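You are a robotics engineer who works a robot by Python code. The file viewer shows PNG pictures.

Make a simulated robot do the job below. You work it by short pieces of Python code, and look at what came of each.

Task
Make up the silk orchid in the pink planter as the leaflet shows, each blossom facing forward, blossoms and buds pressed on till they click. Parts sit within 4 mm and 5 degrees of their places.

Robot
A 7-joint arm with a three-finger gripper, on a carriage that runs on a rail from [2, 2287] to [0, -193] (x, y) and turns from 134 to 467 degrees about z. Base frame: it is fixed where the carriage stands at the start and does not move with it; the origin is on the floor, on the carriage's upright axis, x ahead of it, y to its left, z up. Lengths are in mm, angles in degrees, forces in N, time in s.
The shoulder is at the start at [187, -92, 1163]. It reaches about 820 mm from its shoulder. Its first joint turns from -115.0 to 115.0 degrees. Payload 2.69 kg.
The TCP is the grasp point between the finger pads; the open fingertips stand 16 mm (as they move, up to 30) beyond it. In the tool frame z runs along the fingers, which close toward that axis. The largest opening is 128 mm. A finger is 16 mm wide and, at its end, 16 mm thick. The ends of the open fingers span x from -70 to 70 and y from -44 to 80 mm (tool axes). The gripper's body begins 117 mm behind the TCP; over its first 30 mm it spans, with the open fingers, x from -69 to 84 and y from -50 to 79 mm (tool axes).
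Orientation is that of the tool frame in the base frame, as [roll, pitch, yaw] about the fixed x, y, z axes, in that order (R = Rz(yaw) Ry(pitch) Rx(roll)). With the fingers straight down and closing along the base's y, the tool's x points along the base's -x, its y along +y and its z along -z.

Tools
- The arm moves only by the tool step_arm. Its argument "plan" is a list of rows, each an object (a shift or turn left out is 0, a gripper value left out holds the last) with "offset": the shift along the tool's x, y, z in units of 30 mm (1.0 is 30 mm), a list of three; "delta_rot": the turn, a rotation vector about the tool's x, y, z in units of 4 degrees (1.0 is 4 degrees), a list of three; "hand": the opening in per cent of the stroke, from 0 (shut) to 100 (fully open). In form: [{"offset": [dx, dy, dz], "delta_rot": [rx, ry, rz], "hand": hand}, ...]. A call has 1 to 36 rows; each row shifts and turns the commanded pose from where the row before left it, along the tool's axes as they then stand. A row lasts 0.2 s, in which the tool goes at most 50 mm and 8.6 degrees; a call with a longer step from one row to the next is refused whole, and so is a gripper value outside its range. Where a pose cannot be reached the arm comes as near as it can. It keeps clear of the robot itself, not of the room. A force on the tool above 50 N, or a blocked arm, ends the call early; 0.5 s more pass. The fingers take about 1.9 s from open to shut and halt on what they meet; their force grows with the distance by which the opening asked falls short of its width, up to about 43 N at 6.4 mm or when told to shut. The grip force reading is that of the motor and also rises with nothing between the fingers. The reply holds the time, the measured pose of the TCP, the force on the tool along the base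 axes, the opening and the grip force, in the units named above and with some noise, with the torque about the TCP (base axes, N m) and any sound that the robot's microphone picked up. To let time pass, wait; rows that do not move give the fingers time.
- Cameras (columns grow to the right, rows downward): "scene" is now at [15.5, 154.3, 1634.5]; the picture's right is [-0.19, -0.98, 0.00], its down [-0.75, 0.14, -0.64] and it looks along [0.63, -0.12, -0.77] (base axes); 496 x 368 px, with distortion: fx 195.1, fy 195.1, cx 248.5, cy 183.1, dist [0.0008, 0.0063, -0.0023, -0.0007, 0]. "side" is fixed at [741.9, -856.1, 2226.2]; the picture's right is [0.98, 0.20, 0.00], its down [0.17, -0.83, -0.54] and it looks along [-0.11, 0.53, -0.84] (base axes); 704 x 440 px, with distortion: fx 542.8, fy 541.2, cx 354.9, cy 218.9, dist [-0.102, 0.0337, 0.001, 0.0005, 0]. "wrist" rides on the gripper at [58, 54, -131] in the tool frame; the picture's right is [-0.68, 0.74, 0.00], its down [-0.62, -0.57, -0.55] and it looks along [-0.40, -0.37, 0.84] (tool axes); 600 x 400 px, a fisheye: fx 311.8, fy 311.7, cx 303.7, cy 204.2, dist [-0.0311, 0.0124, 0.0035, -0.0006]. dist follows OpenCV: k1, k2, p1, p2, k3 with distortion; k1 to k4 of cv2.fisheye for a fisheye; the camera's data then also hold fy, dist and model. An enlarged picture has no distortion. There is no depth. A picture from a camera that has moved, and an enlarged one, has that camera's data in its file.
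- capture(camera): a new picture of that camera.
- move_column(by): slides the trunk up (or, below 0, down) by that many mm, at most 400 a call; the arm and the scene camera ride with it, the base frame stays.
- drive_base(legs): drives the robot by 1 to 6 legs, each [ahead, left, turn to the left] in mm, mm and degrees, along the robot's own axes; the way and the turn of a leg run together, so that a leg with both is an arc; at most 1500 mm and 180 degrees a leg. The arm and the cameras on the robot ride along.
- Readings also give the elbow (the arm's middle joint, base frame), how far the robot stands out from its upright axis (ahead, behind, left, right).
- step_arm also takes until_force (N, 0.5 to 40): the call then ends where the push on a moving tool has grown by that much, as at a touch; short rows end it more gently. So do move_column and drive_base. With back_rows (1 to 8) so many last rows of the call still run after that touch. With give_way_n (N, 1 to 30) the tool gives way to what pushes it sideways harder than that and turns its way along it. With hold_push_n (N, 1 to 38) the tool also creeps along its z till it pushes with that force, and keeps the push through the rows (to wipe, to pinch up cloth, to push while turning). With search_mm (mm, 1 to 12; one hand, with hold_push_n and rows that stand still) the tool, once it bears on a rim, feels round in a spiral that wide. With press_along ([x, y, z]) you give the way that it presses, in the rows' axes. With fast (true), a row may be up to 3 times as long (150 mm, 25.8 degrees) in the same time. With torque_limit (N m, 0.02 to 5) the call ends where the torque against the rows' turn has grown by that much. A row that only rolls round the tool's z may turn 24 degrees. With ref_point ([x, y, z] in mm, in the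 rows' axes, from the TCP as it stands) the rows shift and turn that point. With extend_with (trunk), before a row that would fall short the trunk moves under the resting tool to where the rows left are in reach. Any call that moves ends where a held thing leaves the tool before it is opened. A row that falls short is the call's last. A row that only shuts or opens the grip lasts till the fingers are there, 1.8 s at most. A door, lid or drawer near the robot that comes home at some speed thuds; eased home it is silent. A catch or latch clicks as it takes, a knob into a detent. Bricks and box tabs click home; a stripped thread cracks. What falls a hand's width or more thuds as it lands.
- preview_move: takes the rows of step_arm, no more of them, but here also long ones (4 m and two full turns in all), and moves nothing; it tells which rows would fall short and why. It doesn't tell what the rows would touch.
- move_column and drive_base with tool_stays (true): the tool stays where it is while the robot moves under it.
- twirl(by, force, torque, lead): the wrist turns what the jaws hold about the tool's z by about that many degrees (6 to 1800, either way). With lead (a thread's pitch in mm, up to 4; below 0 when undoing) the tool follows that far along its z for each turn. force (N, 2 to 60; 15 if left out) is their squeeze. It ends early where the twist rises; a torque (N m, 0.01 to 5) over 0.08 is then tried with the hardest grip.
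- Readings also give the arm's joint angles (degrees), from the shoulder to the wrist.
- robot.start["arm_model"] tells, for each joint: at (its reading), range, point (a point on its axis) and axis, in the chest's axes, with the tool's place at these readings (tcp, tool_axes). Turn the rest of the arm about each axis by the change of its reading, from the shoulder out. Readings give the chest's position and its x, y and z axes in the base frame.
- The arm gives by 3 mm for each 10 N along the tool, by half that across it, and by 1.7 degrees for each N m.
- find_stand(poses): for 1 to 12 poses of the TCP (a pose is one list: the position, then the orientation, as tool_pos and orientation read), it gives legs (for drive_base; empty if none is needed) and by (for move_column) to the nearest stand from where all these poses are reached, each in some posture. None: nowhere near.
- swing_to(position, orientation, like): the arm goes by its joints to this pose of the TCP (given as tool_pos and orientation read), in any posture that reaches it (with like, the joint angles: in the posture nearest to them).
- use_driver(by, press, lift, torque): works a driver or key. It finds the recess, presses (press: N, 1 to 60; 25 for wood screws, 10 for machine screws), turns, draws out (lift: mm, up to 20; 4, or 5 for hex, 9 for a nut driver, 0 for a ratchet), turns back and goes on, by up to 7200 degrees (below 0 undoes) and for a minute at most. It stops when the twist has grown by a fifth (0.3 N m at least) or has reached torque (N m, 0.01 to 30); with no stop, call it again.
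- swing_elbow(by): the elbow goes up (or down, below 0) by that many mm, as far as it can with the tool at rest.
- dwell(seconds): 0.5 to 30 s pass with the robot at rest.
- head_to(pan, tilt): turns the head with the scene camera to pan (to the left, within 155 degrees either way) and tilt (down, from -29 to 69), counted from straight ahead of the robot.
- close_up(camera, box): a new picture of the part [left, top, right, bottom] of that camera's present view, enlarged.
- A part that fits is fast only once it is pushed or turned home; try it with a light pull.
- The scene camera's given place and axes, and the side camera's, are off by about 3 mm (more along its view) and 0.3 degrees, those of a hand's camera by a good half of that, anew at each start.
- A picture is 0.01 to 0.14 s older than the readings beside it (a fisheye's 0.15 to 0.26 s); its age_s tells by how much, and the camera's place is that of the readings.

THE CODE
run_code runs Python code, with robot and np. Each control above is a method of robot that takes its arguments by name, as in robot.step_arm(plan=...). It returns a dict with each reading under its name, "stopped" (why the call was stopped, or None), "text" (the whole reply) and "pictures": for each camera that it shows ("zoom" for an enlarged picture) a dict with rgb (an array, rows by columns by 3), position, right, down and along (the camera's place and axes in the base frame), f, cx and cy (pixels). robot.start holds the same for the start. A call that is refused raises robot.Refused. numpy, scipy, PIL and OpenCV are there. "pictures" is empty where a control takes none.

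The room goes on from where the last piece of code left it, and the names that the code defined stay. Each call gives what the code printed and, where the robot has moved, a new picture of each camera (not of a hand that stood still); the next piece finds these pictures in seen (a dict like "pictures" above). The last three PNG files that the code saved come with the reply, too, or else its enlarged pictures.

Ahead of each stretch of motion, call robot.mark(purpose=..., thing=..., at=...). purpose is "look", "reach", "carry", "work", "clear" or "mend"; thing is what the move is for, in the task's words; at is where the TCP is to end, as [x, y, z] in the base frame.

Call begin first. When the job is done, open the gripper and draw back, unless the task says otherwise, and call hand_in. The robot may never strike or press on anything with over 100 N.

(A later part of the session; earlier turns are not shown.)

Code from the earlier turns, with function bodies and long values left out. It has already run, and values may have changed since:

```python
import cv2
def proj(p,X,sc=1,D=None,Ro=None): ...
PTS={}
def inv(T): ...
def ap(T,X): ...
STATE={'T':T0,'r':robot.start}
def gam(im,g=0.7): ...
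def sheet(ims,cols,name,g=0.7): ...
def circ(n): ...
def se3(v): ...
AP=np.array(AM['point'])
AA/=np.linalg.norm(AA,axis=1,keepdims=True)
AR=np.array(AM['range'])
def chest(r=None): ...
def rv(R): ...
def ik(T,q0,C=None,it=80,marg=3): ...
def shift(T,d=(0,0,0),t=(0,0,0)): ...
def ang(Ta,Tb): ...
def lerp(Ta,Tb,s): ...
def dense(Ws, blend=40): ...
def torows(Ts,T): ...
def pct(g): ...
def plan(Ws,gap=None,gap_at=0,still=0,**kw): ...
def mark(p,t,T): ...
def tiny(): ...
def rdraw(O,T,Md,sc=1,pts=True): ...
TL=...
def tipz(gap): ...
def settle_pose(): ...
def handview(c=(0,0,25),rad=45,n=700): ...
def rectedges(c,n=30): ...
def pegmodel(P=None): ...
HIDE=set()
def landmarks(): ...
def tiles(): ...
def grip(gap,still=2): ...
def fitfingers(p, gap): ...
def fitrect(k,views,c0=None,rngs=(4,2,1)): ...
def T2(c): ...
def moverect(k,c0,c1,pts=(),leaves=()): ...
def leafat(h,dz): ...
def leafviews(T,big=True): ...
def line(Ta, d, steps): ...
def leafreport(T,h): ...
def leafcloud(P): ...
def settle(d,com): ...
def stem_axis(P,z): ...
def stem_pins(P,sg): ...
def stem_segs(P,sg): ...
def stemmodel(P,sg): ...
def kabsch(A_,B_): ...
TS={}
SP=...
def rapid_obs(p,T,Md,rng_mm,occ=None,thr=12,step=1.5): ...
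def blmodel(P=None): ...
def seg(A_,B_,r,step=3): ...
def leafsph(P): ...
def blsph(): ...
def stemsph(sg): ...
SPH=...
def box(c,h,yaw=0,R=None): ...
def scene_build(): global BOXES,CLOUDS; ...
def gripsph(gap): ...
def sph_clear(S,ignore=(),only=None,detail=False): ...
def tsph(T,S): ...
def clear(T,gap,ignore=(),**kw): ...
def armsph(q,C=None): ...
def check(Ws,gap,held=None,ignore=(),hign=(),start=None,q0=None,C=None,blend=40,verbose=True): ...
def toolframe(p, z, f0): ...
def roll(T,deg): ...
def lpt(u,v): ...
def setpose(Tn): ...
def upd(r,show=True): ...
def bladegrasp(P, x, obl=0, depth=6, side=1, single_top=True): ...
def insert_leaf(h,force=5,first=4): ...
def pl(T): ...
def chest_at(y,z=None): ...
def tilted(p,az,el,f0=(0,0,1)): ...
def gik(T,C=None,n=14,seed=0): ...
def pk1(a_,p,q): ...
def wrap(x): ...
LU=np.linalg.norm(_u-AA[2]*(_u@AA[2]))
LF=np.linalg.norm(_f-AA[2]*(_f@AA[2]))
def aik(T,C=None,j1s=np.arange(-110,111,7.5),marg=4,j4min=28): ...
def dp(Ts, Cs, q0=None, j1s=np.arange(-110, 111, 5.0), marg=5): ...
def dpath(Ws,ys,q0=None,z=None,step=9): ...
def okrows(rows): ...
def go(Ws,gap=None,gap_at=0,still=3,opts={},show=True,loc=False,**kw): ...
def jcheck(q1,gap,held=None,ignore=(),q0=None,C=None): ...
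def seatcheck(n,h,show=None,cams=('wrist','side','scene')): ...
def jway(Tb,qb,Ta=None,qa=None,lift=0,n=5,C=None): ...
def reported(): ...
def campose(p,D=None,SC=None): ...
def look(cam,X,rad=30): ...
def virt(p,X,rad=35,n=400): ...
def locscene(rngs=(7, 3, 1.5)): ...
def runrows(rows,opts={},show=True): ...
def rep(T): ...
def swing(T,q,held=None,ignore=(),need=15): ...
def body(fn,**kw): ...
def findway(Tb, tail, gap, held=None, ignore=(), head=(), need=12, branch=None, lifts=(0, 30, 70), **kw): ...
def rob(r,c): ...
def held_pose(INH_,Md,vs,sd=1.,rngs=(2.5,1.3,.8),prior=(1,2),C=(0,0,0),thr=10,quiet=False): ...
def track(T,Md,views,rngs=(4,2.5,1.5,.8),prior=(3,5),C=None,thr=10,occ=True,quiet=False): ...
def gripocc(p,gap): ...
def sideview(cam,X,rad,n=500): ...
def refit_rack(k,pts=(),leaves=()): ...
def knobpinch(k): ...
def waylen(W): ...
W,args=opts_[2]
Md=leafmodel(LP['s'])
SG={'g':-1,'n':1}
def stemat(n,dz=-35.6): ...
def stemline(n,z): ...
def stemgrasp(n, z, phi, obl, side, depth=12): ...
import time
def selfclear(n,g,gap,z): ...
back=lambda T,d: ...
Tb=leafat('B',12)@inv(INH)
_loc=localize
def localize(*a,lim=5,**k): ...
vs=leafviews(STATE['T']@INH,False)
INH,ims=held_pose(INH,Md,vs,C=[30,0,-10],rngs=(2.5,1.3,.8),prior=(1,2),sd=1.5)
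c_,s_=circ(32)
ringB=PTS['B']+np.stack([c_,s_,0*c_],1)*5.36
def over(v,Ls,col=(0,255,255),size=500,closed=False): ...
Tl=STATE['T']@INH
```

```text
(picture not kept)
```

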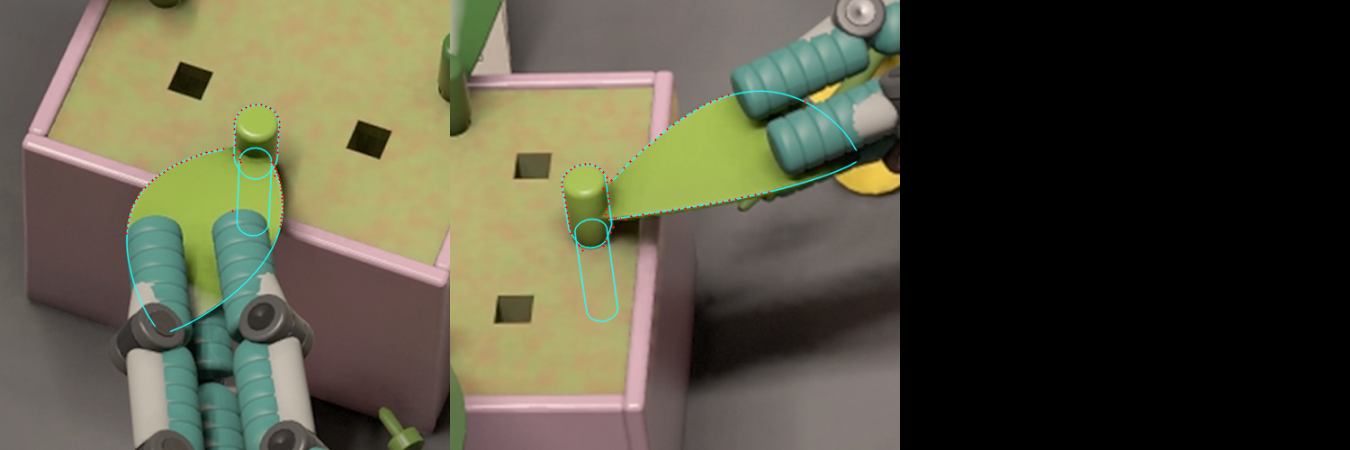

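```python
TL['c']=leafat('B',-35.6);scene_build();t0=time.time()
def stemgrasp(n,z,phi,obl,side,depth=12,gap=None):
    p,t=stemline(n,z);ex=np.array([1.,0,0]);ey=np.cross(t,ex);u=np.cos(np.radians(phi))*ex+np.sin(np.radians(phi))*ey
    f=np.cos(np.radians(obl))*u+np.sin(np.radians(obl))*t;y=side*np.cross(t,u)
    return toolframe(p-y*4.3+f*(28-depth),-f,y)
def bestm(T,y,z): return round(max([m for m,q in aik(T,chest_at(y,z))],default=0))
out=[]
for z in (276,282,288,294):
  for phi in range(-20,61,10):
    for obl in (-20,-10,0,10,20,30):
      for side in (1,-1):
        dep=9+13.4*np.tan(np.radians(abs(obl)));g=stemgrasp('g',z,phi,obl,side,dep);G=TS['g']@g;Pl=stemat('g')@g
        if max(ap(G,[0,0,-280])[0],ap(Pl,[0,0,-280])[0])>725: continue
        c1=min(clear(back(G,d),24,('stem_g',))[:2] for d in (0,15));c3=min(selfclear('g',back(g,d),24,z) for d in(0,8,16,24))
        if min(c1[0],c3)>0.5: out.append((round(min(c1[0],c3),1),z,phi,obl,side,round(c1[0],1),c1[1],round(c3,1),ap(G,[0,0,-280]).round().tolist(),ap(Pl,[0,0,-280]).round().tolist(),bestm(G,-180,1045),[bestm(Pl,y,1230) for y in(-60,0,60,120)]))
for r in sorted(out,key=lambda r:-r[0])[:40]: print(*r)
```

```text
4.6 294 20 0 1 6.4 Y2 4.6 [661.0, -114.0, 1096.0] [636.0, 294.0, 1121.0] 53 [0, 25, 40, 46]
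4.6 294 30 0 1 8.3 Y2 4.6 [695.0, -75.0, 1098.0] [586.0, 281.0, 1127.0] 33 [38, 48, 48, 47]
4.4 294 10 10 1 4.9 Y2 4.4 [591.0, -118.0, 1076.0] [695.0, 290.0, 1165.0] 60 [0, 0, 0, 23]
4.4 294 20 10 1 6.8 Y2 4.4 [623.0, -80.0, 1088.0] [644.0, 286.0, 1172.0] 61 [0, 28, 42, 51]
4.4 294 30 10 1 8.7 Y2 4.4 [656.0, -41.0, 1091.0] [595.0, 274.0, 1178.0] 50 [40, 54, 58, 58]
4.2 294 10 0 1 4.2 Y2 4.6 [629.0, -153.0, 1084.0] [688.0, 298.0, 1114.0] 61 [0, 0, 0, 18]
4.0 294 40 10 1 10.7 Y2 4.0 [688.0, -3.0, 1085.0] [549.0, 253.0, 1184.0] 28 [59, 59, 59, 57]
3.9 294 10 20 -1 5.4 c 3.9 [562.0, -77.0, 1063.0] [693.0, 273.0, 1215.0] 60 [0, 0, 17, 30]
3.4 294 20 -10 1 3.4 Y2 4.2 [701.0, -147.0, 1090.0] [631.0, 288.0, 1070.0] 35 [0, 19, 32, 33]
3.0 294 40 20 1 9.1 c 3.0 [649.0, 26.0, 1068.0] [564.0, 238.0, 1231.0] 45 [61, 60, 59, 59]
2.6 294 10 10 -1 11.2 planter 2.6 [596.0, -112.0, 1079.0] [686.0, 290.0, 1166.0] 49 [0, 0, 13, 29]
1.9 288 10 20 -1 7.9 Y2 1.9 [566.0, -81.0, 1063.0] [692.0, 273.0, 1209.0] 59 [0, 0, 17, 30]
1.1 294 10 -10 1 1.1 Y2 3.1 [669.0, -185.0, 1078.0] [681.0, 292.0, 1063.0] 52 [0, 0, 0, 11]
at 171 s; pictures: none, as the robot has not moved
```

```python
for phi,obl in((30,10),(40,10),(40,15),(45,15),(50,15)):
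    dep=9+13.4*np.tan(np.radians(abs(obl)));g=stemgrasp('g',294,phi,obl,1,dep);G=TS['g']@g;Pl=stemat('g')@g
    print(phi,obl,round(min(selfclear('g',back(g,d),24,294) for d in(0,8,16,24)),1),clear(G,24,('stem_g',),detail=True))
    for z in (1045,1150,1250): print('    ',z,[(y,bestm(G,y,z),bestm(Pl,y,z),bestm(shift(Pl,[0,0,70]),y,z)) for y in(-180,-130,-80)])
TSg=TS['g'].copy();TS['g']=stemat('g');scene_build();out=[]
for z in (276,282,288,294):
  for phi in range(-160,-119,5):
    for obl in (-25,-15,-8,0,8):
      for side in (1,-1):
        dep=9+13.4*np.tan(np.radians(abs(obl)));g=stemgrasp('n',z,phi,obl,side,dep);G=TS['n']@g;Pl=stemat('n')@g
        if max(ap(G,[0,0,-280])[0],ap(Pl,[0,0,-280])[0])>740: continue
        c1=min(clear(back(G,d),24,('stem_n',))[:2] for d in (0,15));c3=min(selfclear('n',back(g,d),24,z) for d in(0,8,16,24));c2=clear(Pl,24,('stem_n',))
        if min(c1[0],c3,c2[0])>1.5: out.append((min(bestm(G,-185,1000),bestm(Pl,-185,1150)),z,phi,obl,side,round(c1[0],1),c1[1],round(c3,1),round(c2[0]),ap(G,[0,0,-280]).round().tolist(),ap(Pl,[0,0,-280]).round().tolist(),[bestm(G,-185,zz) for zz in (980,1045,1100)],[bestm(Pl,-185,zz) for zz in(1045,1100,1200)]))
for r in sorted(out,key=lambda r:-r[0])[:25]: print(*r)
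TS['g']=TSg;scene_build()
```

```text
30 10 4.4 {'Y2': 8.7}
     1045 [(-180, 50, 0, 0), (-130, 54, 0, 0), (-80, 57, 24, 0)]
     1150 [(-180, 50, 0, 0), (-130, 53, 13, 0), (-80, 56, 36, 30)]
     1250 [(-180, 38, 0, 0), (-130, 42, 7, 14), (-80, 45, 33, 36)]
40 10 4.0 {'Y2': 10.7}
     1045 [(-180, 28, 12, 0), (-130, 35, 36, 19), (-80, 40, 51, 38)]
     1150 [(-180, 26, 28, 21), (-130, 34, 46, 41), (-80, 38, 58, 55)]
     1250 [(-180, 0, 26, 29), (-130, 16, 44, 47), (-80, 23, 57, 58)]
40 15 3.5 {'planter': 13.7, 'A': 12.5, 'Y2': 10.7}
     1045 [(-180, 37, 0, 0), (-130, 44, 31, 0), (-80, 49, 46, 30)]
     1150 [(-180, 35, 26, 14), (-130, 42, 44, 37), (-80, 47, 57, 51)]
     1250 [(-180, 17, 27, 28), (-130, 27, 45, 46), (-80, 33, 58, 58)]
45 15 3.4 {'planter': 9.4, 'A': 2.8, 'Y2': 9.9}
     1045 [(-180, 24, 26, 0), (-130, 34, 44, 26), (-80, 40, 53, 42)]
     1150 [(-180, 20, 41, 33), (-130, 30, 55, 49), (-80, 37, 61, 55)]
     1250 [(-180, 0, 42, 42), (-130, 6, 56, 57), (-80, 18, 61, 61)]
50 15 3.7 {'planter': 5.1, 'A': -7.2, 'a': 12.6, 'Y2': 9.2}
     1045 [(-180, 0, 40, 21), (-130, 20, 52, 39), (-80, 29, 51, 46)]
     1150 [(-180, 0, 52, 46), (-130, 13, 61, 55), (-80, 24, 61, 54)]
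     1250 [(-180, 0, 54, 54), (-130, 0, 61, 61), (-80, 0, 61, 61)]
0 276 -140 -15 -1 7.0 table 6.3 56 [729.0, -257.0, 985.0] [703.0, -224.0, 1039.0] [10, 5, 0] [0, 0, 0]
0 276 -140 -8 -1 9.3 table 6.5 57 [732.0, -292.0, 995.0] [703.0, -230.0, 1075.0] [0, 0, 0] [8, 10, 10]
0 276 -140 0 -1 12.2 sr 6.4 59 [738.0, -332.0, 1003.0] [700.0, -234.0, 1116.0] [0, 0, 0] [13, 18, 23]
0 276 -135 -15 -1 4.8 sr 5.3 51 [714.0, -264.0, 966.0] [724.0, -210.0, 1042.0] [25, 20, 6] [0, 0, 0]
0 276 -135 -8 1 9.0 sr 2.2 51 [721.0, -296.0, 982.0] [717.0, -221.0, 1076.0] [14, 10, 0] [0, 0, 0]
0 276 -135 -8 -1 8.9 table 6.0 51 [716.0, -298.0, 976.0] [724.0, -216.0, 1077.0] [19, 14, 0] [0, 0, 0]
0 276 -135 0 1 10.6 sr 3.5 54 [727.0, -337.0, 990.0] [714.0, -224.0, 1118.0] [0, 0, 0] [0, 0, 10]
0 276 -135 0 -1 9.6 sr 6.2 52 [722.0, -339.0, 983.0] [721.0, -219.0, 1119.0] [0, 0, 0] [0, 0, 6]
0 276 -135 8 -1 10.5 sr 6.1 54 [736.0, -378.0, 985.0] [713.0, -214.0, 1159.0] [0, 0, 0] [0, 11, 22]
0 276 -130 -15 1 2.4 sr 2.6 41 [705.0, -267.0, 953.0] [737.0, -200.0, 1043.0] [30, 25, 13] [0, 0, 0]
0 276 -130 -8 1 4.0 sr 3.3 42 [706.0, -302.0, 962.0] [738.0, -206.0, 1079.0] [26, 21, 8] [0, 0, 0]
0 276 -130 0 1 5.6 sr 4.3 42 [713.0, -343.0, 970.0] [735.0, -208.0, 1120.0] [13, 5, 0] [0, 0, 0]
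0 276 -130 8 1 7.3 sr 4.3 44 [727.0, -382.0, 971.0] [727.0, -204.0, 1161.0] [0, 0, 0] [0, 0, 7]
0 276 -130 8 -1 7.8 sr 5.5 44 [722.0, -384.0, 964.0] [733.0, -198.0, 1162.0] [0, 0, 0] [0, 0, 0]
0 282 -140 -15 -1 7.6 table 7.0 56 [731.0, -263.0, 986.0] [702.0, -223.0, 1045.0] [7, 0, 0] [0, 0, 0]
0 282 -140 -8 1 9.2 wall 2.1 59 [739.0, -296.0, 1002.0] [695.0, -235.0, 1080.0] [0, 0, 0] [8, 11, 13]
0 282 -140 -8 -1 10.0 table 7.6 57 [733.0, -298.0, 996.0] [702.0, -230.0, 1081.0] [0, 0, 0] [8, 10, 11]
0 282 -140 0 -1 12.4 wall 7.9 60 [740.0, -338.0, 1004.0] [699.0, -233.0, 1122.0] [0, 0, 0] [13, 18, 23]
0 282 -135 -25 1 4.0 sr 1.6 46 [724.0, -219.0, 956.0] [711.0, -199.0, 998.0] [19, 11, 0] [0, 0, 0]
0 282 -135 -15 1 8.7 sr 2.2 50 [720.0, -267.0, 974.0] [716.0, -215.0, 1047.0] [19, 14, 0] [0, 0, 0]
0 282 -135 -15 -1 5.7 sr 4.5 50 [715.0, -269.0, 967.0] [723.0, -210.0, 1048.0] [23, 18, 0] [0, 0, 0]
0 282 -135 -8 1 10.1 wall 3.3 53 [722.0, -302.0, 983.0] [716.0, -221.0, 1082.0] [12, 6, 0] [0, 0, 0]
0 282 -135 -8 -1 9.6 table 7.0 51 [717.0, -304.0, 977.0] [723.0, -216.0, 1083.0] [17, 12, 0] [0, 0, 0]
0 282 -135 0 1 9.7 wall 4.9 56 [729.0, -343.0, 991.0] [714.0, -224.0, 1124.0] [0, 0, 0] [0, 0, 11]
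0 282 -135 0 -1 10.9 sr 7.4 53 [724.0, -345.0, 984.0] [721.0, -219.0, 1125.0] [0, 0, 0] [0, 0, 7]
at 171 s; pictures: none, as the robot has not moved
```

```python
def chest2(y,z,h): return se3([0,y,z,0,0,h])@se3([-1.2,0,0,0,0,0])
def bm(T,y,z,h): return round(max([m for m,q in aik(T,chest2(y,z,h))],default=0))
print(AP.round(),AA.round(2),AR,LU,LF)
g=stemgrasp('n',282,-137,-6,-1,10.5);G=TS['n']@g;Pl=stemat('n')@g;print(ap(G,[0,0,-280]),ap(Pl,[0,0,-280]))
for h in (-40,-30,-20,-10,0,10,20,30,40):
    print(h,[[bm(G,y,z,h) for z in (960,1045)] for y in(-190,-130)],[[bm(Pl,y,z,h) for z in (1045,1150)] for y in(-190,-130,-70)])
```

```text
[[  60.    0. -100.]
 [ 187.  -92.  -20.]
 [ 187.  -92.    0.]
 [ 182.  -83.  289.]
 [ 219. -156.  296.]
 [ 287. -288.  242.]
 [ 287. -288.  172.]] [[ 0.    0.   -1.  ]
 [ 0.    0.   -1.  ]
 [ 0.89  0.46  0.  ]
 [ 0.89  0.46  0.  ]
 [ 0.43 -0.84 -0.35]
 [ 0.86  0.05 -0.5 ]
 [ 0.    0.   -1.  ]] [[-112.  112.]
 [-135.  135.]
 [ -18.  155.]
 [   2.  147.]
 [-164.  164.]
 [-164.  164.]
 [-172.  172.]] 289.30589146412603 235.67354497103784
[ 724.71 -311.88  986.6 ] [ 714.57 -223.1  1092.64]
-40 [[0, 0], [0, 0]] [[0, 4], [0, 0], [0, 0]]
-30 [[0, 0], [0, 0]] [[0, 7], [0, 0], [0, 0]]
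-20 [[6, 0], [0, 0]] [[0, 8], [0, 0], [0, 0]]
-10 [[7, 0], [0, 0]] [[0, 6], [0, 0], [0, 0]]
0 [[6, 0], [0, 0]] [[0, 4], [0, 0], [0, 0]]
10 [[0, 0], [0, 0]] [[0, 0], [0, 0], [0, 0]]
20 [[0, 0], [0, 0]] [[0, 0], [0, 0], [0, 0]]
30 [[0, 0], [0, 0]] [[0, 0], [0, 0], [0, 0]]
40 [[0, 0], [0, 0]] [[0, 0], [0, 0], [0, 0]]
at 171 s; pictures: none, as the robot has not moved
```

```python
def bm(T,y,z,h=0,j4=28): return round(max([m for m,q in aik(T,chest2(y,z,h),j1s=np.arange(-110,111,3.),j4min=j4,marg=1)],default=0))
TS['g']=stemat('g');scene_build();out=[];t0=time.time()
for z in (200,204,208,212,216,268,272,276):
  for phi in range(-152,-133,3):
    for obl in (-15,-8,0,8,15):
      for side in (1,-1):
        dep=8+13.4*np.tan(np.radians(abs(obl)));g=stemgrasp('n',z,phi,obl,side,dep);G=TS['n']@g;Pl=stemat('n')@g
        if max(ap(G,[0,0,-280])[0],ap(Pl,[0,0,-280])[0])>745: continue
        c1=min(clear(back(G,d),23,('stem_n',))[:2] for d in (0,15));c3=min(selfclear('n',back(g,d),23,z) for d in(0,8,16,24))
        if min(c1[0],c3)>1: 
            a_,b_=bm(G,-190,980),bm(Pl,-190,1170)
            out.append((min(a_,b_),a_,b_,'|',z,phi,obl,side,round(c1[0],1),c1[1],round(c3,1),ap(G,[0,0,-280]).round().tolist(),ap(Pl,[0,0,-280]).round().tolist()))
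for r in sorted(out,key=lambda r:-r[0])[:25]: print(*r)
TS['g']=TSg;scene_build();print(time.time()-t0)
```

```text
5 5 11 | 268 -140 -8 -1 9.4 table 3.1 [729.0, -284.0, 995.0] [705.0, -231.0, 1067.0]
4 4 5 | 268 -134 0 1 8.5 sr 3.9 [722.0, -330.0, 986.0] [720.0, -222.0, 1111.0]
2 2 11 | 272 -140 -8 -1 9.8 table 5.1 [730.0, -288.0, 995.0] [704.0, -231.0, 1071.0]
2 8 2 | 272 -137 -8 1 10.6 sr 1.7 [725.0, -290.0, 990.0] [710.0, -228.0, 1071.0]
2 6 2 | 276 -137 -8 1 11.4 sr 1.8 [726.0, -294.0, 991.0] [709.0, -228.0, 1075.0]
1 10 1 | 268 -137 -8 1 9.8 sr 2.9 [724.0, -286.0, 990.0] [710.0, -228.0, 1067.0]
0 0 9 | 268 -143 -15 1 11.6 table 1.2 [742.0, -244.0, 1001.0] [684.0, -236.0, 1029.0]
0 0 8 | 268 -143 -15 -1 7.2 table 2.5 [736.0, -246.0, 995.0] [692.0, -232.0, 1030.0]
0 0 19 | 268 -143 -8 -1 9.7 table 3.3 [739.0, -280.0, 1006.0] [691.0, -239.0, 1065.0]
0 6 0 | 268 -140 -15 1 11.1 sr 1.7 [732.0, -247.0, 991.0] [697.0, -229.0, 1030.0]
0 13 0 | 268 -140 -15 -1 7.1 table 2.3 [726.0, -250.0, 985.0] [705.0, -225.0, 1031.0]
0 0 13 | 268 -140 -8 1 12.2 table 2.5 [735.0, -282.0, 1001.0] [697.0, -236.0, 1066.0]
0 0 24 | 268 -140 0 1 12.6 sr 3.3 [741.0, -323.0, 1009.0] [694.0, -239.0, 1107.0]
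0 0 23 | 268 -140 0 -1 10.4 sr 3.7 [736.0, -325.0, 1003.0] [701.0, -235.0, 1108.0]
0 17 0 | 268 -137 -15 1 8.4 sr 2.2 [722.0, -251.0, 980.0] [710.0, -221.0, 1032.0]
0 21 0 | 268 -137 -15 -1 6.9 table 2.0 [717.0, -253.0, 974.0] [717.0, -216.0, 1033.0]
0 16 0 | 268 -137 -8 -1 9.1 table 2.9 [719.0, -288.0, 983.0] [717.0, -223.0, 1068.0]
0 0 17 | 268 -137 0 1 10.9 sr 3.6 [731.0, -327.0, 998.0] [707.0, -231.0, 1109.0]
0 0 14 | 268 -137 0 -1 8.6 sr 3.6 [726.0, -329.0, 991.0] [715.0, -226.0, 1110.0]
0 0 26 | 268 -137 8 -1 9.7 sr 3.8 [740.0, -368.0, 993.0] [706.0, -221.0, 1151.0]
0 24 0 | 268 -134 -15 1 5.4 sr 2.7 [713.0, -255.0, 969.0] [723.0, -213.0, 1033.0]
0 27 0 | 268 -134 -15 -1 3.7 sr 1.6 [708.0, -257.0, 962.0] [729.0, -208.0, 1034.0]
0 19 0 | 268 -134 -8 1 6.8 sr 3.3 [715.0, -290.0, 978.0] [723.0, -219.0, 1069.0]
0 23 0 | 268 -134 -8 -1 7.3 sr 2.7 [710.0, -292.0, 972.0] [730.0, -214.0, 1070.0]
0 10 0 | 268 -134 0 -1 7.2 sr 3.5 [717.0, -332.0, 979.0] [727.0, -217.0, 1111.0]
7.004428386688232
at 171 s; pictures: none, as the robot has not moved
```

```python
def pv(Ws,start=None):
    Ts=[];A_=STATE['T']
    for B_ in Ws:
        n=int(max(ang(A_,B_)/25,np.linalg.norm(A_[:3,3]-B_[:3,3])/100))+1;Ts+=[lerp(A_,B_,s) for s in np.linspace(0,1,n+1)[1:]];A_=B_
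    t=robot.preview_move(plan=torows(Ts,STATE['T']))['text'];return f'[{len(Ts)}] '+t[:230]
for phi,obl in((-137,-8),(-140,-8),(-140,-4),(-143,-8),(-140,0),(-143,0)):
    dep=8+13.4*np.tan(np.radians(abs(obl)));g=stemgrasp('n',274,phi,obl,-1,dep);G=TS['n']@g;Pl=stemat('n')@g
    S=aik(G,chest(),j1s=np.arange(-110,111,2.),j4min=3,marg=1);S2=aik(Pl,chest(),j1s=np.arange(-110,111,2.),j4min=3,marg=1)
    print(phi,obl,'pick',ap(G,[0,0,-280]).round(),[(round(m),q.round().tolist()) for m,q in S[:1]],pv([back(G,120),back(G,30),G]))
    print('       place',[(round(m),q.round().tolist()) for m,q in S2[:1]],pv([back(Pl,0)]))
```

```text
-137 -8 pick [ 721. -294.  984.] [(32, [10.0, -1.0, 82.0, 34.0, 19.0, 18.0, 42.0])] [9] would fall short: row 1, 2, 3, 4, 5, 6, 7, 8, 9 (row 1: the arm can't take that pose from this posture; short by 39.0 mm and 19.0 degrees; another posture of the arm reaches the last pose; with extend_with the robot looks for a pl
       place [] [4] would fall short: row 3, 4 (row 3: joint 6 at its end (1 is at the shoulder); short by 3.0 mm and 1.0 degrees; no clear posture reaches the last pose from here; it does with the tool turned by [1.0, 1.0, -15.0] degrees about the b
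-140 -8 pick [ 730. -290.  996.] [] [9] would fall short: row 1, 2, 3, 4, 5, 6, 7, 8, 9 (row 1: joint 6 at its end (1 is at the shoulder); short by 39.0 mm and 19.0 degrees; another posture of the arm reaches the last pose; with extend_with the robot looks for a place f
       place [(8, [38.0, -43.0, 79.0, 18.0, -23.0, -156.0, 145.0])] [4] every row is in reach
-140 -4 pick [ 733. -310. 1000.] [] [9] would fall short: row 1, 2, 3, 4, 5, 6, 7, 8, 9 (row 1: joint 6 at its end (1 is at the shoulder); short by 41.0 mm and 19.0 degrees; no clear posture reaches the last pose from here; it does with the tool turned by [3.0, -14.0, 2
       place [(10, [36.0, -41.0, 72.0, 29.0, -31.0, -154.0, 137.0])] [4] every row is in reach
-143 -8 pick [ 741. -286. 1006.] [] [9] would fall short: row 1, 2, 3, 4, 5, 6, 7, 8, 9 (row 1: joint 6 at its end (1 is at the shoulder); short by 41.0 mm and 19.0 degrees; no clear posture reaches the last pose from here; it does with the tool turned by [2.0, -14.0, 3
       place [(17, [44.0, -50.0, 75.0, 26.0, -32.0, -147.0, 132.0])] [4] every row is in reach
-140 0 pick [ 737. -331. 1003.] [] [9] would fall short: row 1, 2, 3, 4, 5, 6, 7, 8, 9 (row 1: joint 6 at its end (1 is at the shoulder); short by 42.0 mm and 18.0 degrees; no clear posture reaches the last pose from here; it does with the tool turned by [-4.0, -13.0, 
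       place [(12, [34.0, -38.0, 67.0, 34.0, -37.0, -152.0, 133.0])] [4] every row is in reach
-143 0 pick [ 748. -327. 1014.] [] [8] would fall short: row 1, 2, 3, 4, 5, 6, 7, 8 (row 1: joint 6 at its end (1 is at the shoulder); short by 51.0 mm and 22.0 degrees; no clear posture reaches the last pose from here; it does with the tool turned by [-5.0, -13.0, -6.
       place [(21, [40.0, -45.0, 65.0, 38.0, -44.0, -143.0, 124.0])] [4] every row is in reach
at 171 s; pictures: scene, wrist, side
```

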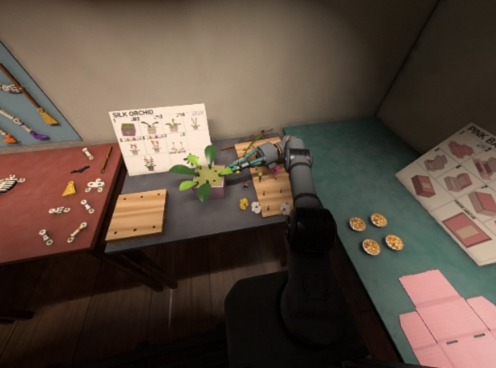

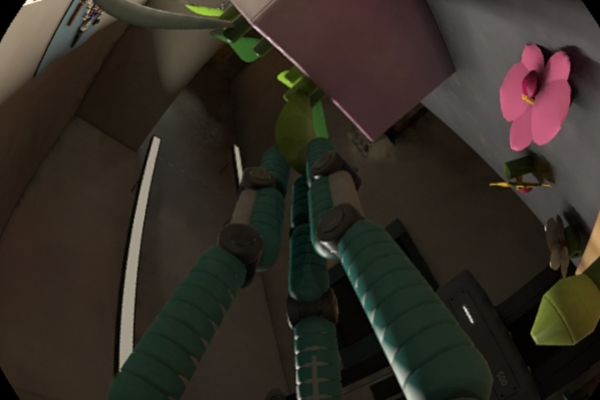

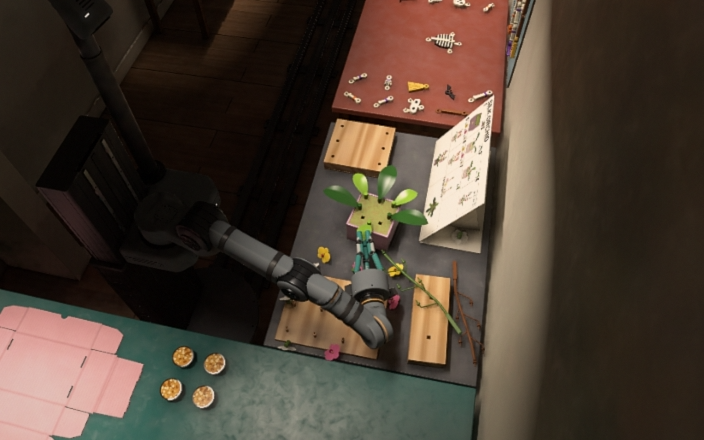

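```python
gg=stemgrasp('g',294,41,10,1,12);G=TS['g']@gg;Pl=stemat('g')@gg
print(np.round(G,2),clear(G,24,('stem_g',),detail=True),[round(selfclear('g',back(gg,d),24,294),1) for d in(0,8,16,24)])
print([(round(m),q.round().tolist()) for m,q in aik(G)[:3]])
T0=STATE['T']
for dz in (0,-4,4): print(dz,[round(clear(shift(back(T0,d),[0,0,dz*min(1,d/30)]),28)[0],1) for d in (0,10,20,30,40,50,60)])
T1=back(T0,48)
W,args=findway(back(G,75),[back(G,36)],26,head=[T1]);print(waylen(W),ang(T1,G))
print(dpath([G,shift(G,[0,0,70]),shift(lerp(G,Pl,.5),[0,0,120]),shift(Pl,[0,0,70]),Pl],[-180]*5,None,1150))
```

```text
[[ -0.77   0.63  -0.01 689.85]
 [  0.6    0.74  -0.3  -84.23]
 [ -0.19  -0.24  -0.95 815.96]
 [  0.     0.     0.     1.  ]] {'A': 13.3, 'Y2': 10.4} [np.float64(3.9), np.float64(4.4), np.float64(4.7), np.float64(8.3)]
[(25, [-12.0, -5.0, 64.0, 49.0, -43.0, 88.0, 36.0]), (25, [-20.0, 5.0, 64.0, 49.0, -43.0, 87.0, 35.0]), (22, [-5.0, -15.0, 65.0, 46.0, -44.0, 90.0, 37.0])]
0 [np.float64(1.7), np.float64(3.0), np.float64(8.5), np.float64(12.6), np.float64(19.6), np.float64(28.2), np.float64(28.9)]
-4 [np.float64(1.7), np.float64(2.0), np.float64(6.1), np.float64(10.2), np.float64(17.9), np.float64(25.0), np.float64(25.0)]
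4 [np.float64(1.7), np.float64(4.2), np.float64(7.0), np.float64(10.0), np.float64(18.0), np.float64(27.1), np.float64(32.9)]
['c', 'row 2, 3, 4, 5, 6, 7, 8, 9, 10, 11, 12, 13, 14, 15, ', 'row 2, 3, 4, 5, 6, 7, 8, 9, 10, 11, 12, 13, 14, 15, ', 'c', 'c', 'c', 'c', 'c', 'c', 'c', 'c', 'c', 'c', 'A', 'A', 'table', 'U1', 'U1', 'wall', 'wall', 'wall']
Traceback (most recent call last):
  File "code116", line 7, in <module>
    W,args=findway(back(G,75),[back(G,36)],26,head=[T1]);print(waylen(W),ang(T1,G))
           ~~~~~~~^^^^^^^^^^^^^^^^^^^^^^^^^^^^^^^^^^^^^^
  File "code74", line 31, in findway
    tiny();print(why);raise RuntimeError('no way')
                      ^^^^^^^^^^^^^^^^^^^^^^^^^^^^
RuntimeError: no way
at 171 s; pictures: scene, wrist, side, z.png
```

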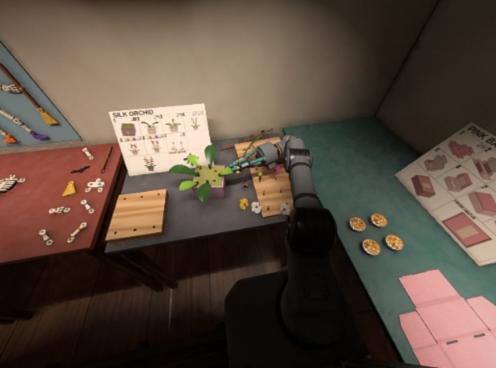

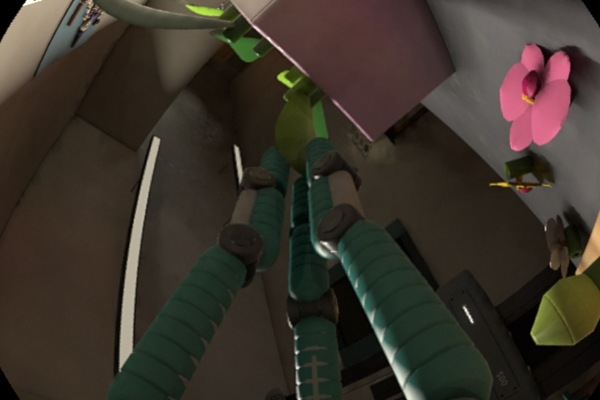

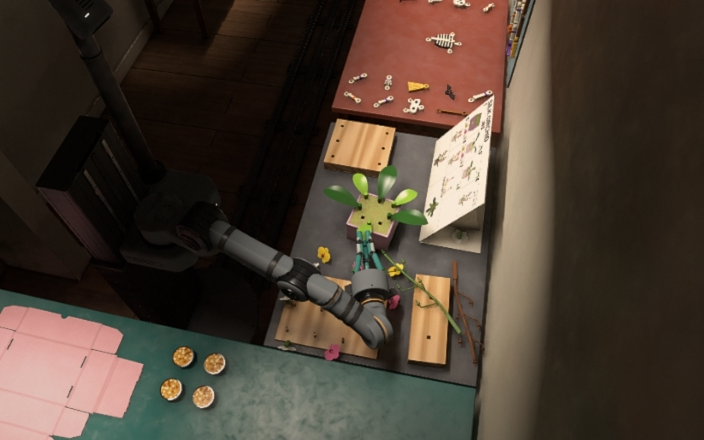

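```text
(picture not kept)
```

```python
def turn(T,w,about=None):
    R=cv2.Rodrigues(np.radians(np.array(w,float)))[0];o=T[:3,3] if about is None else np.array(about,float);N=T.copy();N[:3,:3]=R@T[:3,:3];N[:3,3]=o+R@(T[:3,3]-o);return N
for d,w in (([-6,-46,4],[0,0,-8]),([-8,-46,6],[-6,0,-10]),([-8,-46,8],[-10,0,-6])):
    T1=turn(shift(T0,d),w);print(d,w,[round(clear(lerp(T0,T1,s),28)[0],1) for s in np.linspace(0,1,7)],okrows(plan([T1],v=14))[1][:80])
T1=turn(shift(T0,[-8,-46,6]),[-6,0,-10])
W,args=findway(back(G,75),[back(G,36)],26,head=[T1]);print(waylen(W),ang(T1,G))
print(dpath([G,shift(G,[0,0,70]),shift(lerp(G,Pl,.5),[0,0,120]),shift(Pl,[0,0,70]),Pl],[-180]*5,None,1150))
```

```text
[-6, -46, 4] [0, 0, -8] [np.float64(1.7), np.float64(1.8), np.float64(3.5), np.float64(6.6), np.float64(8.4), np.float64(13.3), np.float64(17.4)] every row is in reach
[-8, -46, 6] [-6, 0, -10] [np.float64(1.7), np.float64(1.6), np.float64(3.0), np.float64(6.6), np.float64(9.0), np.float64(14.6), np.float64(21.5)] every row is in reach
[-8, -46, 8] [-10, 0, -6] [np.float64(1.7), np.float64(1.5), np.float64(2.7), np.float64(5.9), np.float64(9.3), np.float64(15.5), np.float64(22.0)] every row is in reach
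['c', 'c', 'row 7, 8, 9, 10, 11, 12, 13, 14, 15, 16, 17, 18, 19,', 'c', 'c', 'c', 'c', 'c', 'c', 'c', 'c', 'c', 'U1', 'U1', 'A', 'table', 'U1', 'U1', 'table', 'table', 'table']
Traceback (most recent call last):
  File "code117", line 6, in <module>
    W,args=findway(back(G,75),[back(G,36)],26,head=[T1]);print(waylen(W),ang(T1,G))
           ~~~~~~~^^^^^^^^^^^^^^^^^^^^^^^^^^^^^^^^^^^^^^
  File "code74", line 31, in findway
    tiny();print(why);raise RuntimeError('no way')
                      ^^^^^^^^^^^^^^^^^^^^^^^^^^^^
RuntimeError: no way
at 171 s; pictures: scene, wrist, side, z.png
```

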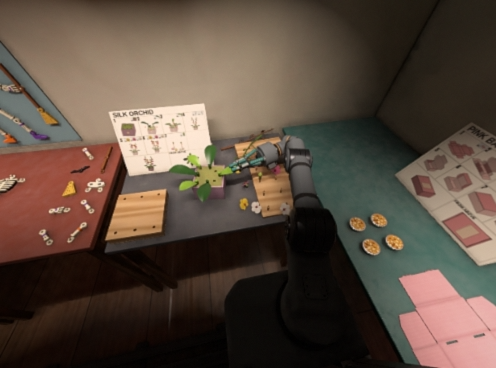

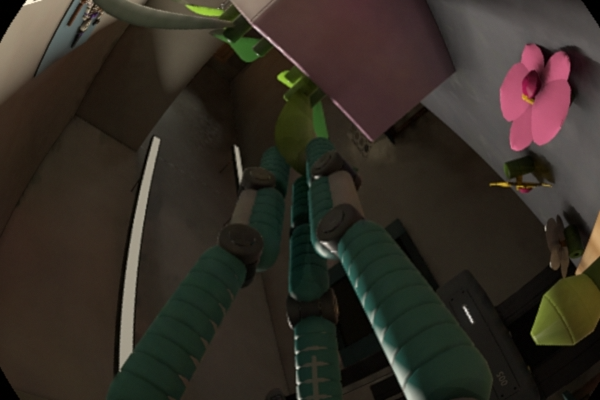

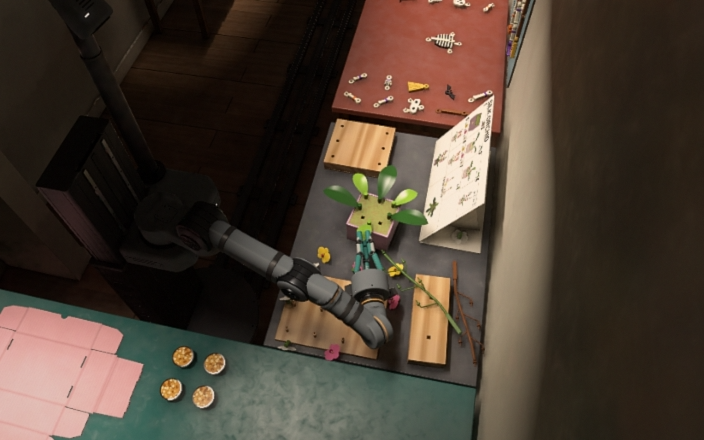

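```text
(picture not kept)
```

```python
rng=np.random.default_rng(0)
def reachpen(T,C):
    # how far the wrist is past a comfortable reach, and how near the wrist is to its bend limits
    w=ap(inv(C)@T,[0,0,-280]);dh=np.hypot(w[0]-60,w[1]);d=np.hypot(max(dh-157,0),w[2]);return max(0,d-512)+max(0,290-dh)*.5
def optway(Tb,tail=(),gap=26,held=None,ignore=(),head=(),need=12,nmid=1,C=None,it=7,pop=36,spos=45,srot=12,init=None,v=32,w=6.5,vh=16,vt=14,preview=True,hign=(),ramp=25):
    C=chest() if C is None else C;Ta=head[-1] if head else STATE['T'];q0=np.array(STATE['r']['joint angles'])
    base=init or [lerp(Ta,Tb,(i+1)/(nmid+1)) for i in range(nmid)];nmid=len(base)
    def cl(T):
        c=clear(T,gap,ignore)[:2]
        return min(c,sph_clear(tsph(T,held),tuple(ignore)+tuple(hign))[:2]) if held is not None else c
    ca,cb=min(cl(Ta)[0],need),min(cl(Tb)[0],need)
    def make(x): return [turn(shift(T,x[6*i:6*i+3]),x[6*i+3:6*i+6]) for i,T in enumerate(base)]+[Tb]
    def cost(x,full=False):
        W=make(x);D,_=dense([Ta]+W,100);ds=np.array([0]+[np.linalg.norm(b_[:3,3]-a_[:3,3])+2.5*ang(a_,b_) for a_,b_ in zip(D[::3],D[3::3])]).cumsum();L=ds[-1];pen=0;worst=(99,'')
        for i in np.unique(np.searchsorted(ds,np.arange(12,L-6,max(22,L/22)))):
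            T=D[3*min(i,len(ds)-1)];c=cl(T);nd=min(need,ca+(need-ca)*ds[i]/(2*ramp)-1,cb+(need-cb)*(L-ds[i])/(2*ramp)-1);pen+=max(0,nd-c[0])*12+reachpen(T,C)*6
            if c[0]-nd<worst[0]: worst=(c[0]-nd,c[1],round(c[0],1))
        return (L,pen,worst) if full else L+pen
    sd=np.tile([spos]*3+[srot]*3,nmid)*1.;mu=np.zeros(6*nmid);allc=[(cost(mu),mu)]
    if cost(mu,True)[1]>0 or init is not None or not preview:
        for k in range(it):
            X=mu+rng.normal(size=(pop,6*nmid))*sd;allc+=[(cost(x),x) for x in X];allc.sort(key=lambda r:r[0]);E=np.array([x for _,x in allc[:7]]);mu=E[:4].mean(0);sd=.5*sd+.6*E.std(0)
    tried=[];why=[]
    for rnd in range(2):
      for c,x in allc:
        if any(np.abs((x-y)/np.tile([3,3,3,1,1,1],nmid)).max()<4 for y in tried): continue
        L,pen,worst=cost(x,True)
        if pen>60+60*rnd: continue
        tried.append(x);W=make(x);Wall=list(head)+W+list(tail);bl=[12]*len(head)+[100]*(len(W)-1)+[12]*len(tail)
        args=dict(v=[vh]*len(head)+[v]*len(W)+[vt]*len(tail),w=w,blend=bl or 10);ok,t=okrows(plan(Wall,**args)) if preview else (True,'')
        if ok: tiny();print('   way',len(tried),'len',round(L),'pen',round(pen),worst[1:],[T[:3,3].round().tolist() for T in W]);return Wall,args
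        why.append(t[18:110])
        if len(tried)>14*(rnd+1): break
      X=mu+rng.normal(size=(pop*3,6*nmid))*np.tile([spos]*3+[srot*1.6]*3,nmid);allc=sorted([(cost(x),x) for x in X],key=lambda r:r[0])
    tiny();print(cost(mu,True),why[:6]);raise RuntimeError('no way')
t0=time.time()
W,args=optway(back(G,70),[back(G,36)],26,head=[T1]);print(waylen(W),ang(T1,G),time.time()-t0)
check(W,26,blend=args['blend'])
print(dpath([G,shift(G,[0,0,70]),shift(lerp(G,Pl,.5),[0,0,120]),shift(Pl,[0,0,70]),Pl],[-180]*5,None,1150))
```

```text
way 1 len 537 pen 6 ('c', np.float64(17.1)) [[641.0, -141.0, 878.0], [690.0, -63.0, 883.0]]
(202, 175) 149.87660388446707 28.181702613830566
  leg 0 {'hand': (0.9, 'c', 0.13), 'arm': (25.5, 'U2', 0.0)}
  leg 1 {'hand': (17.1, 'c', 1.41)}
  leg 2 {'hand': (17.9, 'c', 2.51)}
  leg 3 {'hand': (16.3, 'planter', 4.0)}
  ik err 0.2 q [-16.  -1.  62.  43. -46.  96.  31.]
None
at 171 s; pictures: scene, wrist, side, z.png
```

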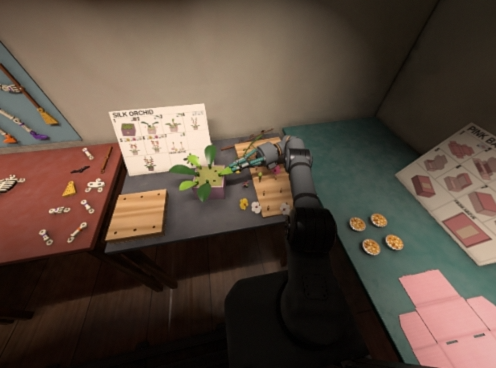

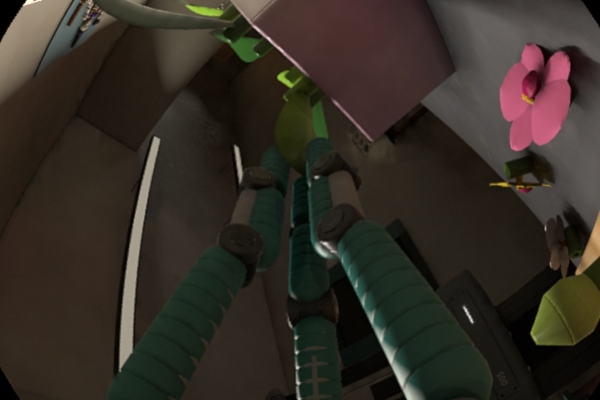

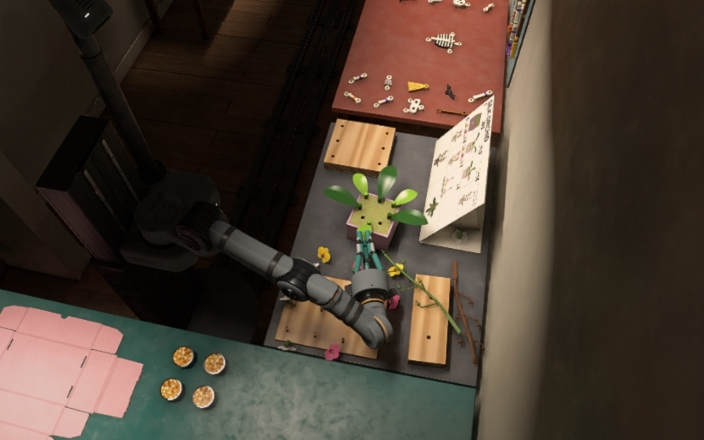

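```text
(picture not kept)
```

```python
Wg,argsg=W,args
print([(round(m),q.round().tolist()) for m,q in aik(shift(Pl,[0,0,50]),chest_at(-180,1150))[:4]])
Ph=shift(Pl,[0,0,50]);L1=shift(G,[0,0,105])
for s in np.linspace(0,1,7):
    T=lerp(L1,Ph,s);Ts_=T@inv(gg);print(round(s,2),T[:3,3].round(),'wrist',ap(T,[0,0,-280]).round(),'foot',Ts_[:3,3].round(),[(round(m),q.round().tolist()) for m,q in aik(T,chest_at(-180,1150))[:2]],sph_clear(tsph(Ts_,SPH['g']),('stem_g',))[:2])
```

```text
[(28, [-42.0, 1.0, 57.0, 52.0, -112.0, 118.0, -114.0]), (26, [-35.0, -9.0, 58.0, 50.0, -113.0, 121.0, -116.0]), (26, [-50.0, 11.0, 58.0, 50.0, -111.0, 115.0, -114.0]), (23, [-28.0, -19.0, 60.0, 47.0, -115.0, 126.0, -120.0])]
0.0 [690. -84. 921.] wrist [ 692.    1. 1188.] foot [ 920. -277.  911.] [(25, [-20.0, 5.0, 64.0, 49.0, -43.0, 87.0, 35.0]), (25, [-12.0, -5.0, 64.0, 49.0, -43.0, 88.0, 37.0])] (np.float64(37.71692400462429), 'c')
0.17 [688. -68. 961.] wrist [ 727.   67. 1204.] foot [ 960. -180.  904.] [] (np.float64(25.940864590679666), 'wall')
0.33 [ 686.  -51. 1001.] wrist [ 735.  135. 1204.] foot [958. -86. 877.] [] (np.float64(29.084529813679524), 'wall')
0.5 [ 685.  -35. 1041.] wrist [ 714.  195. 1198.] foot [911. -11. 846.] [] (np.float64(19.02752110439348), 'leaflet')
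0.67 [ 683.  -18. 1081.] wrist [ 669.  237. 1195.] foot [831.  32. 825.] [] (np.float64(-7.555813415284206), 'leaflet')
0.83 [ 681.   -2. 1121.] wrist [ 608.  255. 1205.] foot [735.  37. 829.] [] (np.float64(-5.35962631779593), 'A')
1.0 [ 680.   15. 1162.] wrist [ 545.  249. 1234.] foot [642.   6. 864.] [(28, [-42.0, 1.0, 57.0, 52.0, -112.0, 118.0, -114.0]), (26, [-35.0, -9.0, 58.0, 50.0, -113.0, 121.0, -116.0])] (np.float64(9.240291576899324), 'planter')
at 171 s; pictures: none, as the robot has not moved
```

```python
heldg=tsph(inv(gg),SPH['g']);L1=shift(G,[0,0,160]);Ph=shift(Pl,[0,0,62]);t0=time.time()
ini=[shift(lerp(L1,Ph,.33),[-90,-40,20]),shift(lerp(L1,Ph,.7),[-60,-60,70])]
Wc,argc=optway(Ph,[],16,heldg,('stem_g',),head=[L1],need=25,C=chest_at(-180,1205),init=ini,preview=False,it=5,pop=24,spos=30,srot=8)
print(time.time()-t0)
D,_=dense(Wc,100);D=D[::max(1,len(D)//24)]+[D[-1]];print(dp(D,[chest_at(-180,1205)]*len(D),ik(G,np.array([-16,-1,62,43,-46,96,31.]))[0]))
print([ap(T,[0,0,-280]).round().tolist() for T in D[::4]]);print([(T@inv(gg))[:3,3].round().tolist() for T in D[::4]])
```

```text
way 1 len 792 pen 0 ('A', np.float64(23.7)) [[646.0, -103.0, 1040.0], [591.0, -67.0, 1230.0], [680.0, 15.0, 1174.0]]
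23.05404567718506
[(23, [-40.0, -2.0, 61.0, 55.0, -110.0, 115.0, -106.0], None)]
[[692.0, 1.0, 1243.0], [665.0, 76.0, 1243.0], [631.0, 121.0, 1255.0], [597.0, 149.0, 1289.0], [553.0, 167.0, 1328.0], [532.0, 199.0, 1322.0], [544.0, 246.0, 1252.0]]
[[920.0, -277.0, 966.0], [938.0, -206.0, 1016.0], [924.0, -112.0, 1000.0], [852.0, -27.0, 958.0], [729.0, 19.0, 938.0], [642.0, 23.0, 919.0], [641.0, 8.0, 879.0]]
at 171 s; pictures: z.png
```

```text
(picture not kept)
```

```python
mark('clear','small leaf',Wg[0]);runrows([{'hand':pct(28)},{'offset':[0,0,0]}])
mark('reach','green stem',G);go(Wg,gap=24,gap_at=2,loc=True,**argsg)
Mg=stemmodel(SP,-1)
def stemviews(T,n,top=True,whole=True,foot=False,cams=('side','scene')):
    vs=[]
    if top: vs.append(sideview('wrist',ap(T,[5,SG[n]*45,285]),70,700))
    if whole: vs+=[sideview('wrist',ap(T,[5,SG[n]*20,130]),140,800)]+[sideview(c,ap(T,[5,SG[n]*25,170]),185,900) for c in cams]
    if foot: vs+=[sideview(c,ap(T,[0,0,25]),55,500) for c in ('wrist',)+tuple(cams)]
    return [v for v in vs if v is not None]
vs=stemviews(TS['g'],'g')
T,Os=track(TS['g'],Mg,vs,prior=(1,1),C=[0,-40,280],quiet=True)
print(ap(T,[0,-42,294])-ap(TS['g'],[0,-42,294]),np.degrees(rv(T[:3,:3]@TS['g'][:3,:3].T)));Tg_=T
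sheet([cv2.resize(rdraw(O,T,Mg),(700,700)) for O in Os],2,'a.png')
print(inv(STATE['T'])@T@gg)
```

```text
t 171.7 pos [612.8, -89.1, 886.9] F [-0.42, -0.12, 0.52] M [0.01, 0.0, -0.03] gap 27.9 gf 0.1 q [14, 1, 92, 30, 3, 154, 78] 
t 178.8 pos [689.0, -71.1, 848.6] F [0.51, -0.09, -0.47] M [0.0, 0.0, -0.03] gap 24.1 gf 0.1 q [-16, -1, 62, 45, -46, 95, 32] 
   seen: shift [-1.33  0.25 -1.11] [-0.05 -0.32  0.07] sd [0.1  0.11 0.16] n 190 / 197 SL:20 SR:15 br:64 sr:91
   pose [688.29 -72.72 848.82] err [-1.79  0.61 -1.45] [-0.05 -0.39  0.05]
[-0.41  0.21 -0.06] [ 0.32 -0.31  0.06]
[[ 1.    0.    0.01 -1.36]
 [-0.    1.    0.    0.  ]
 [-0.01 -0.    1.   34.82]
 [ 0.    0.    0.    1.  ]]
at 179 s; pictures: scene, wrist, side, z.png, a.png
```

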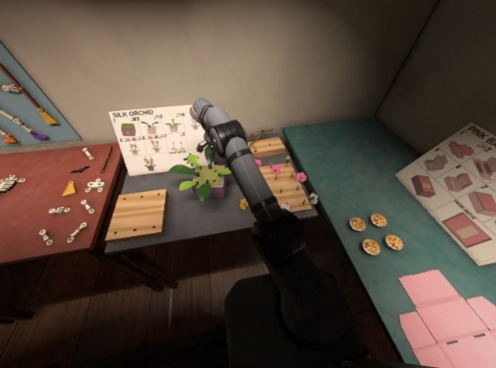

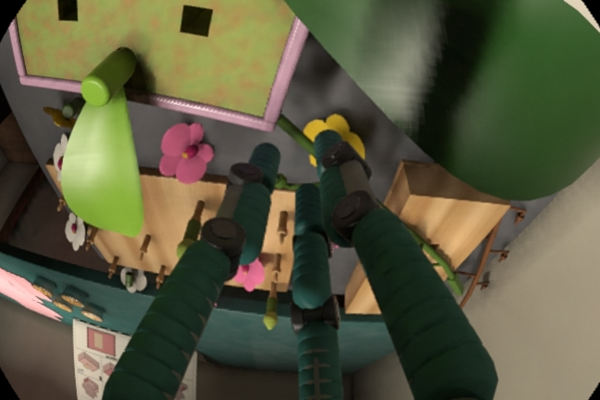

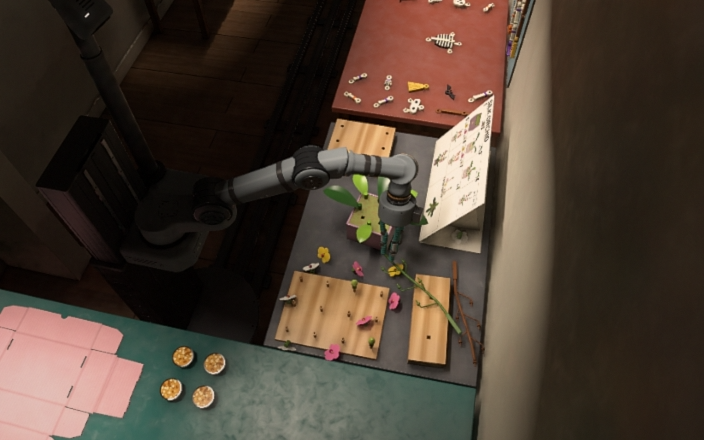

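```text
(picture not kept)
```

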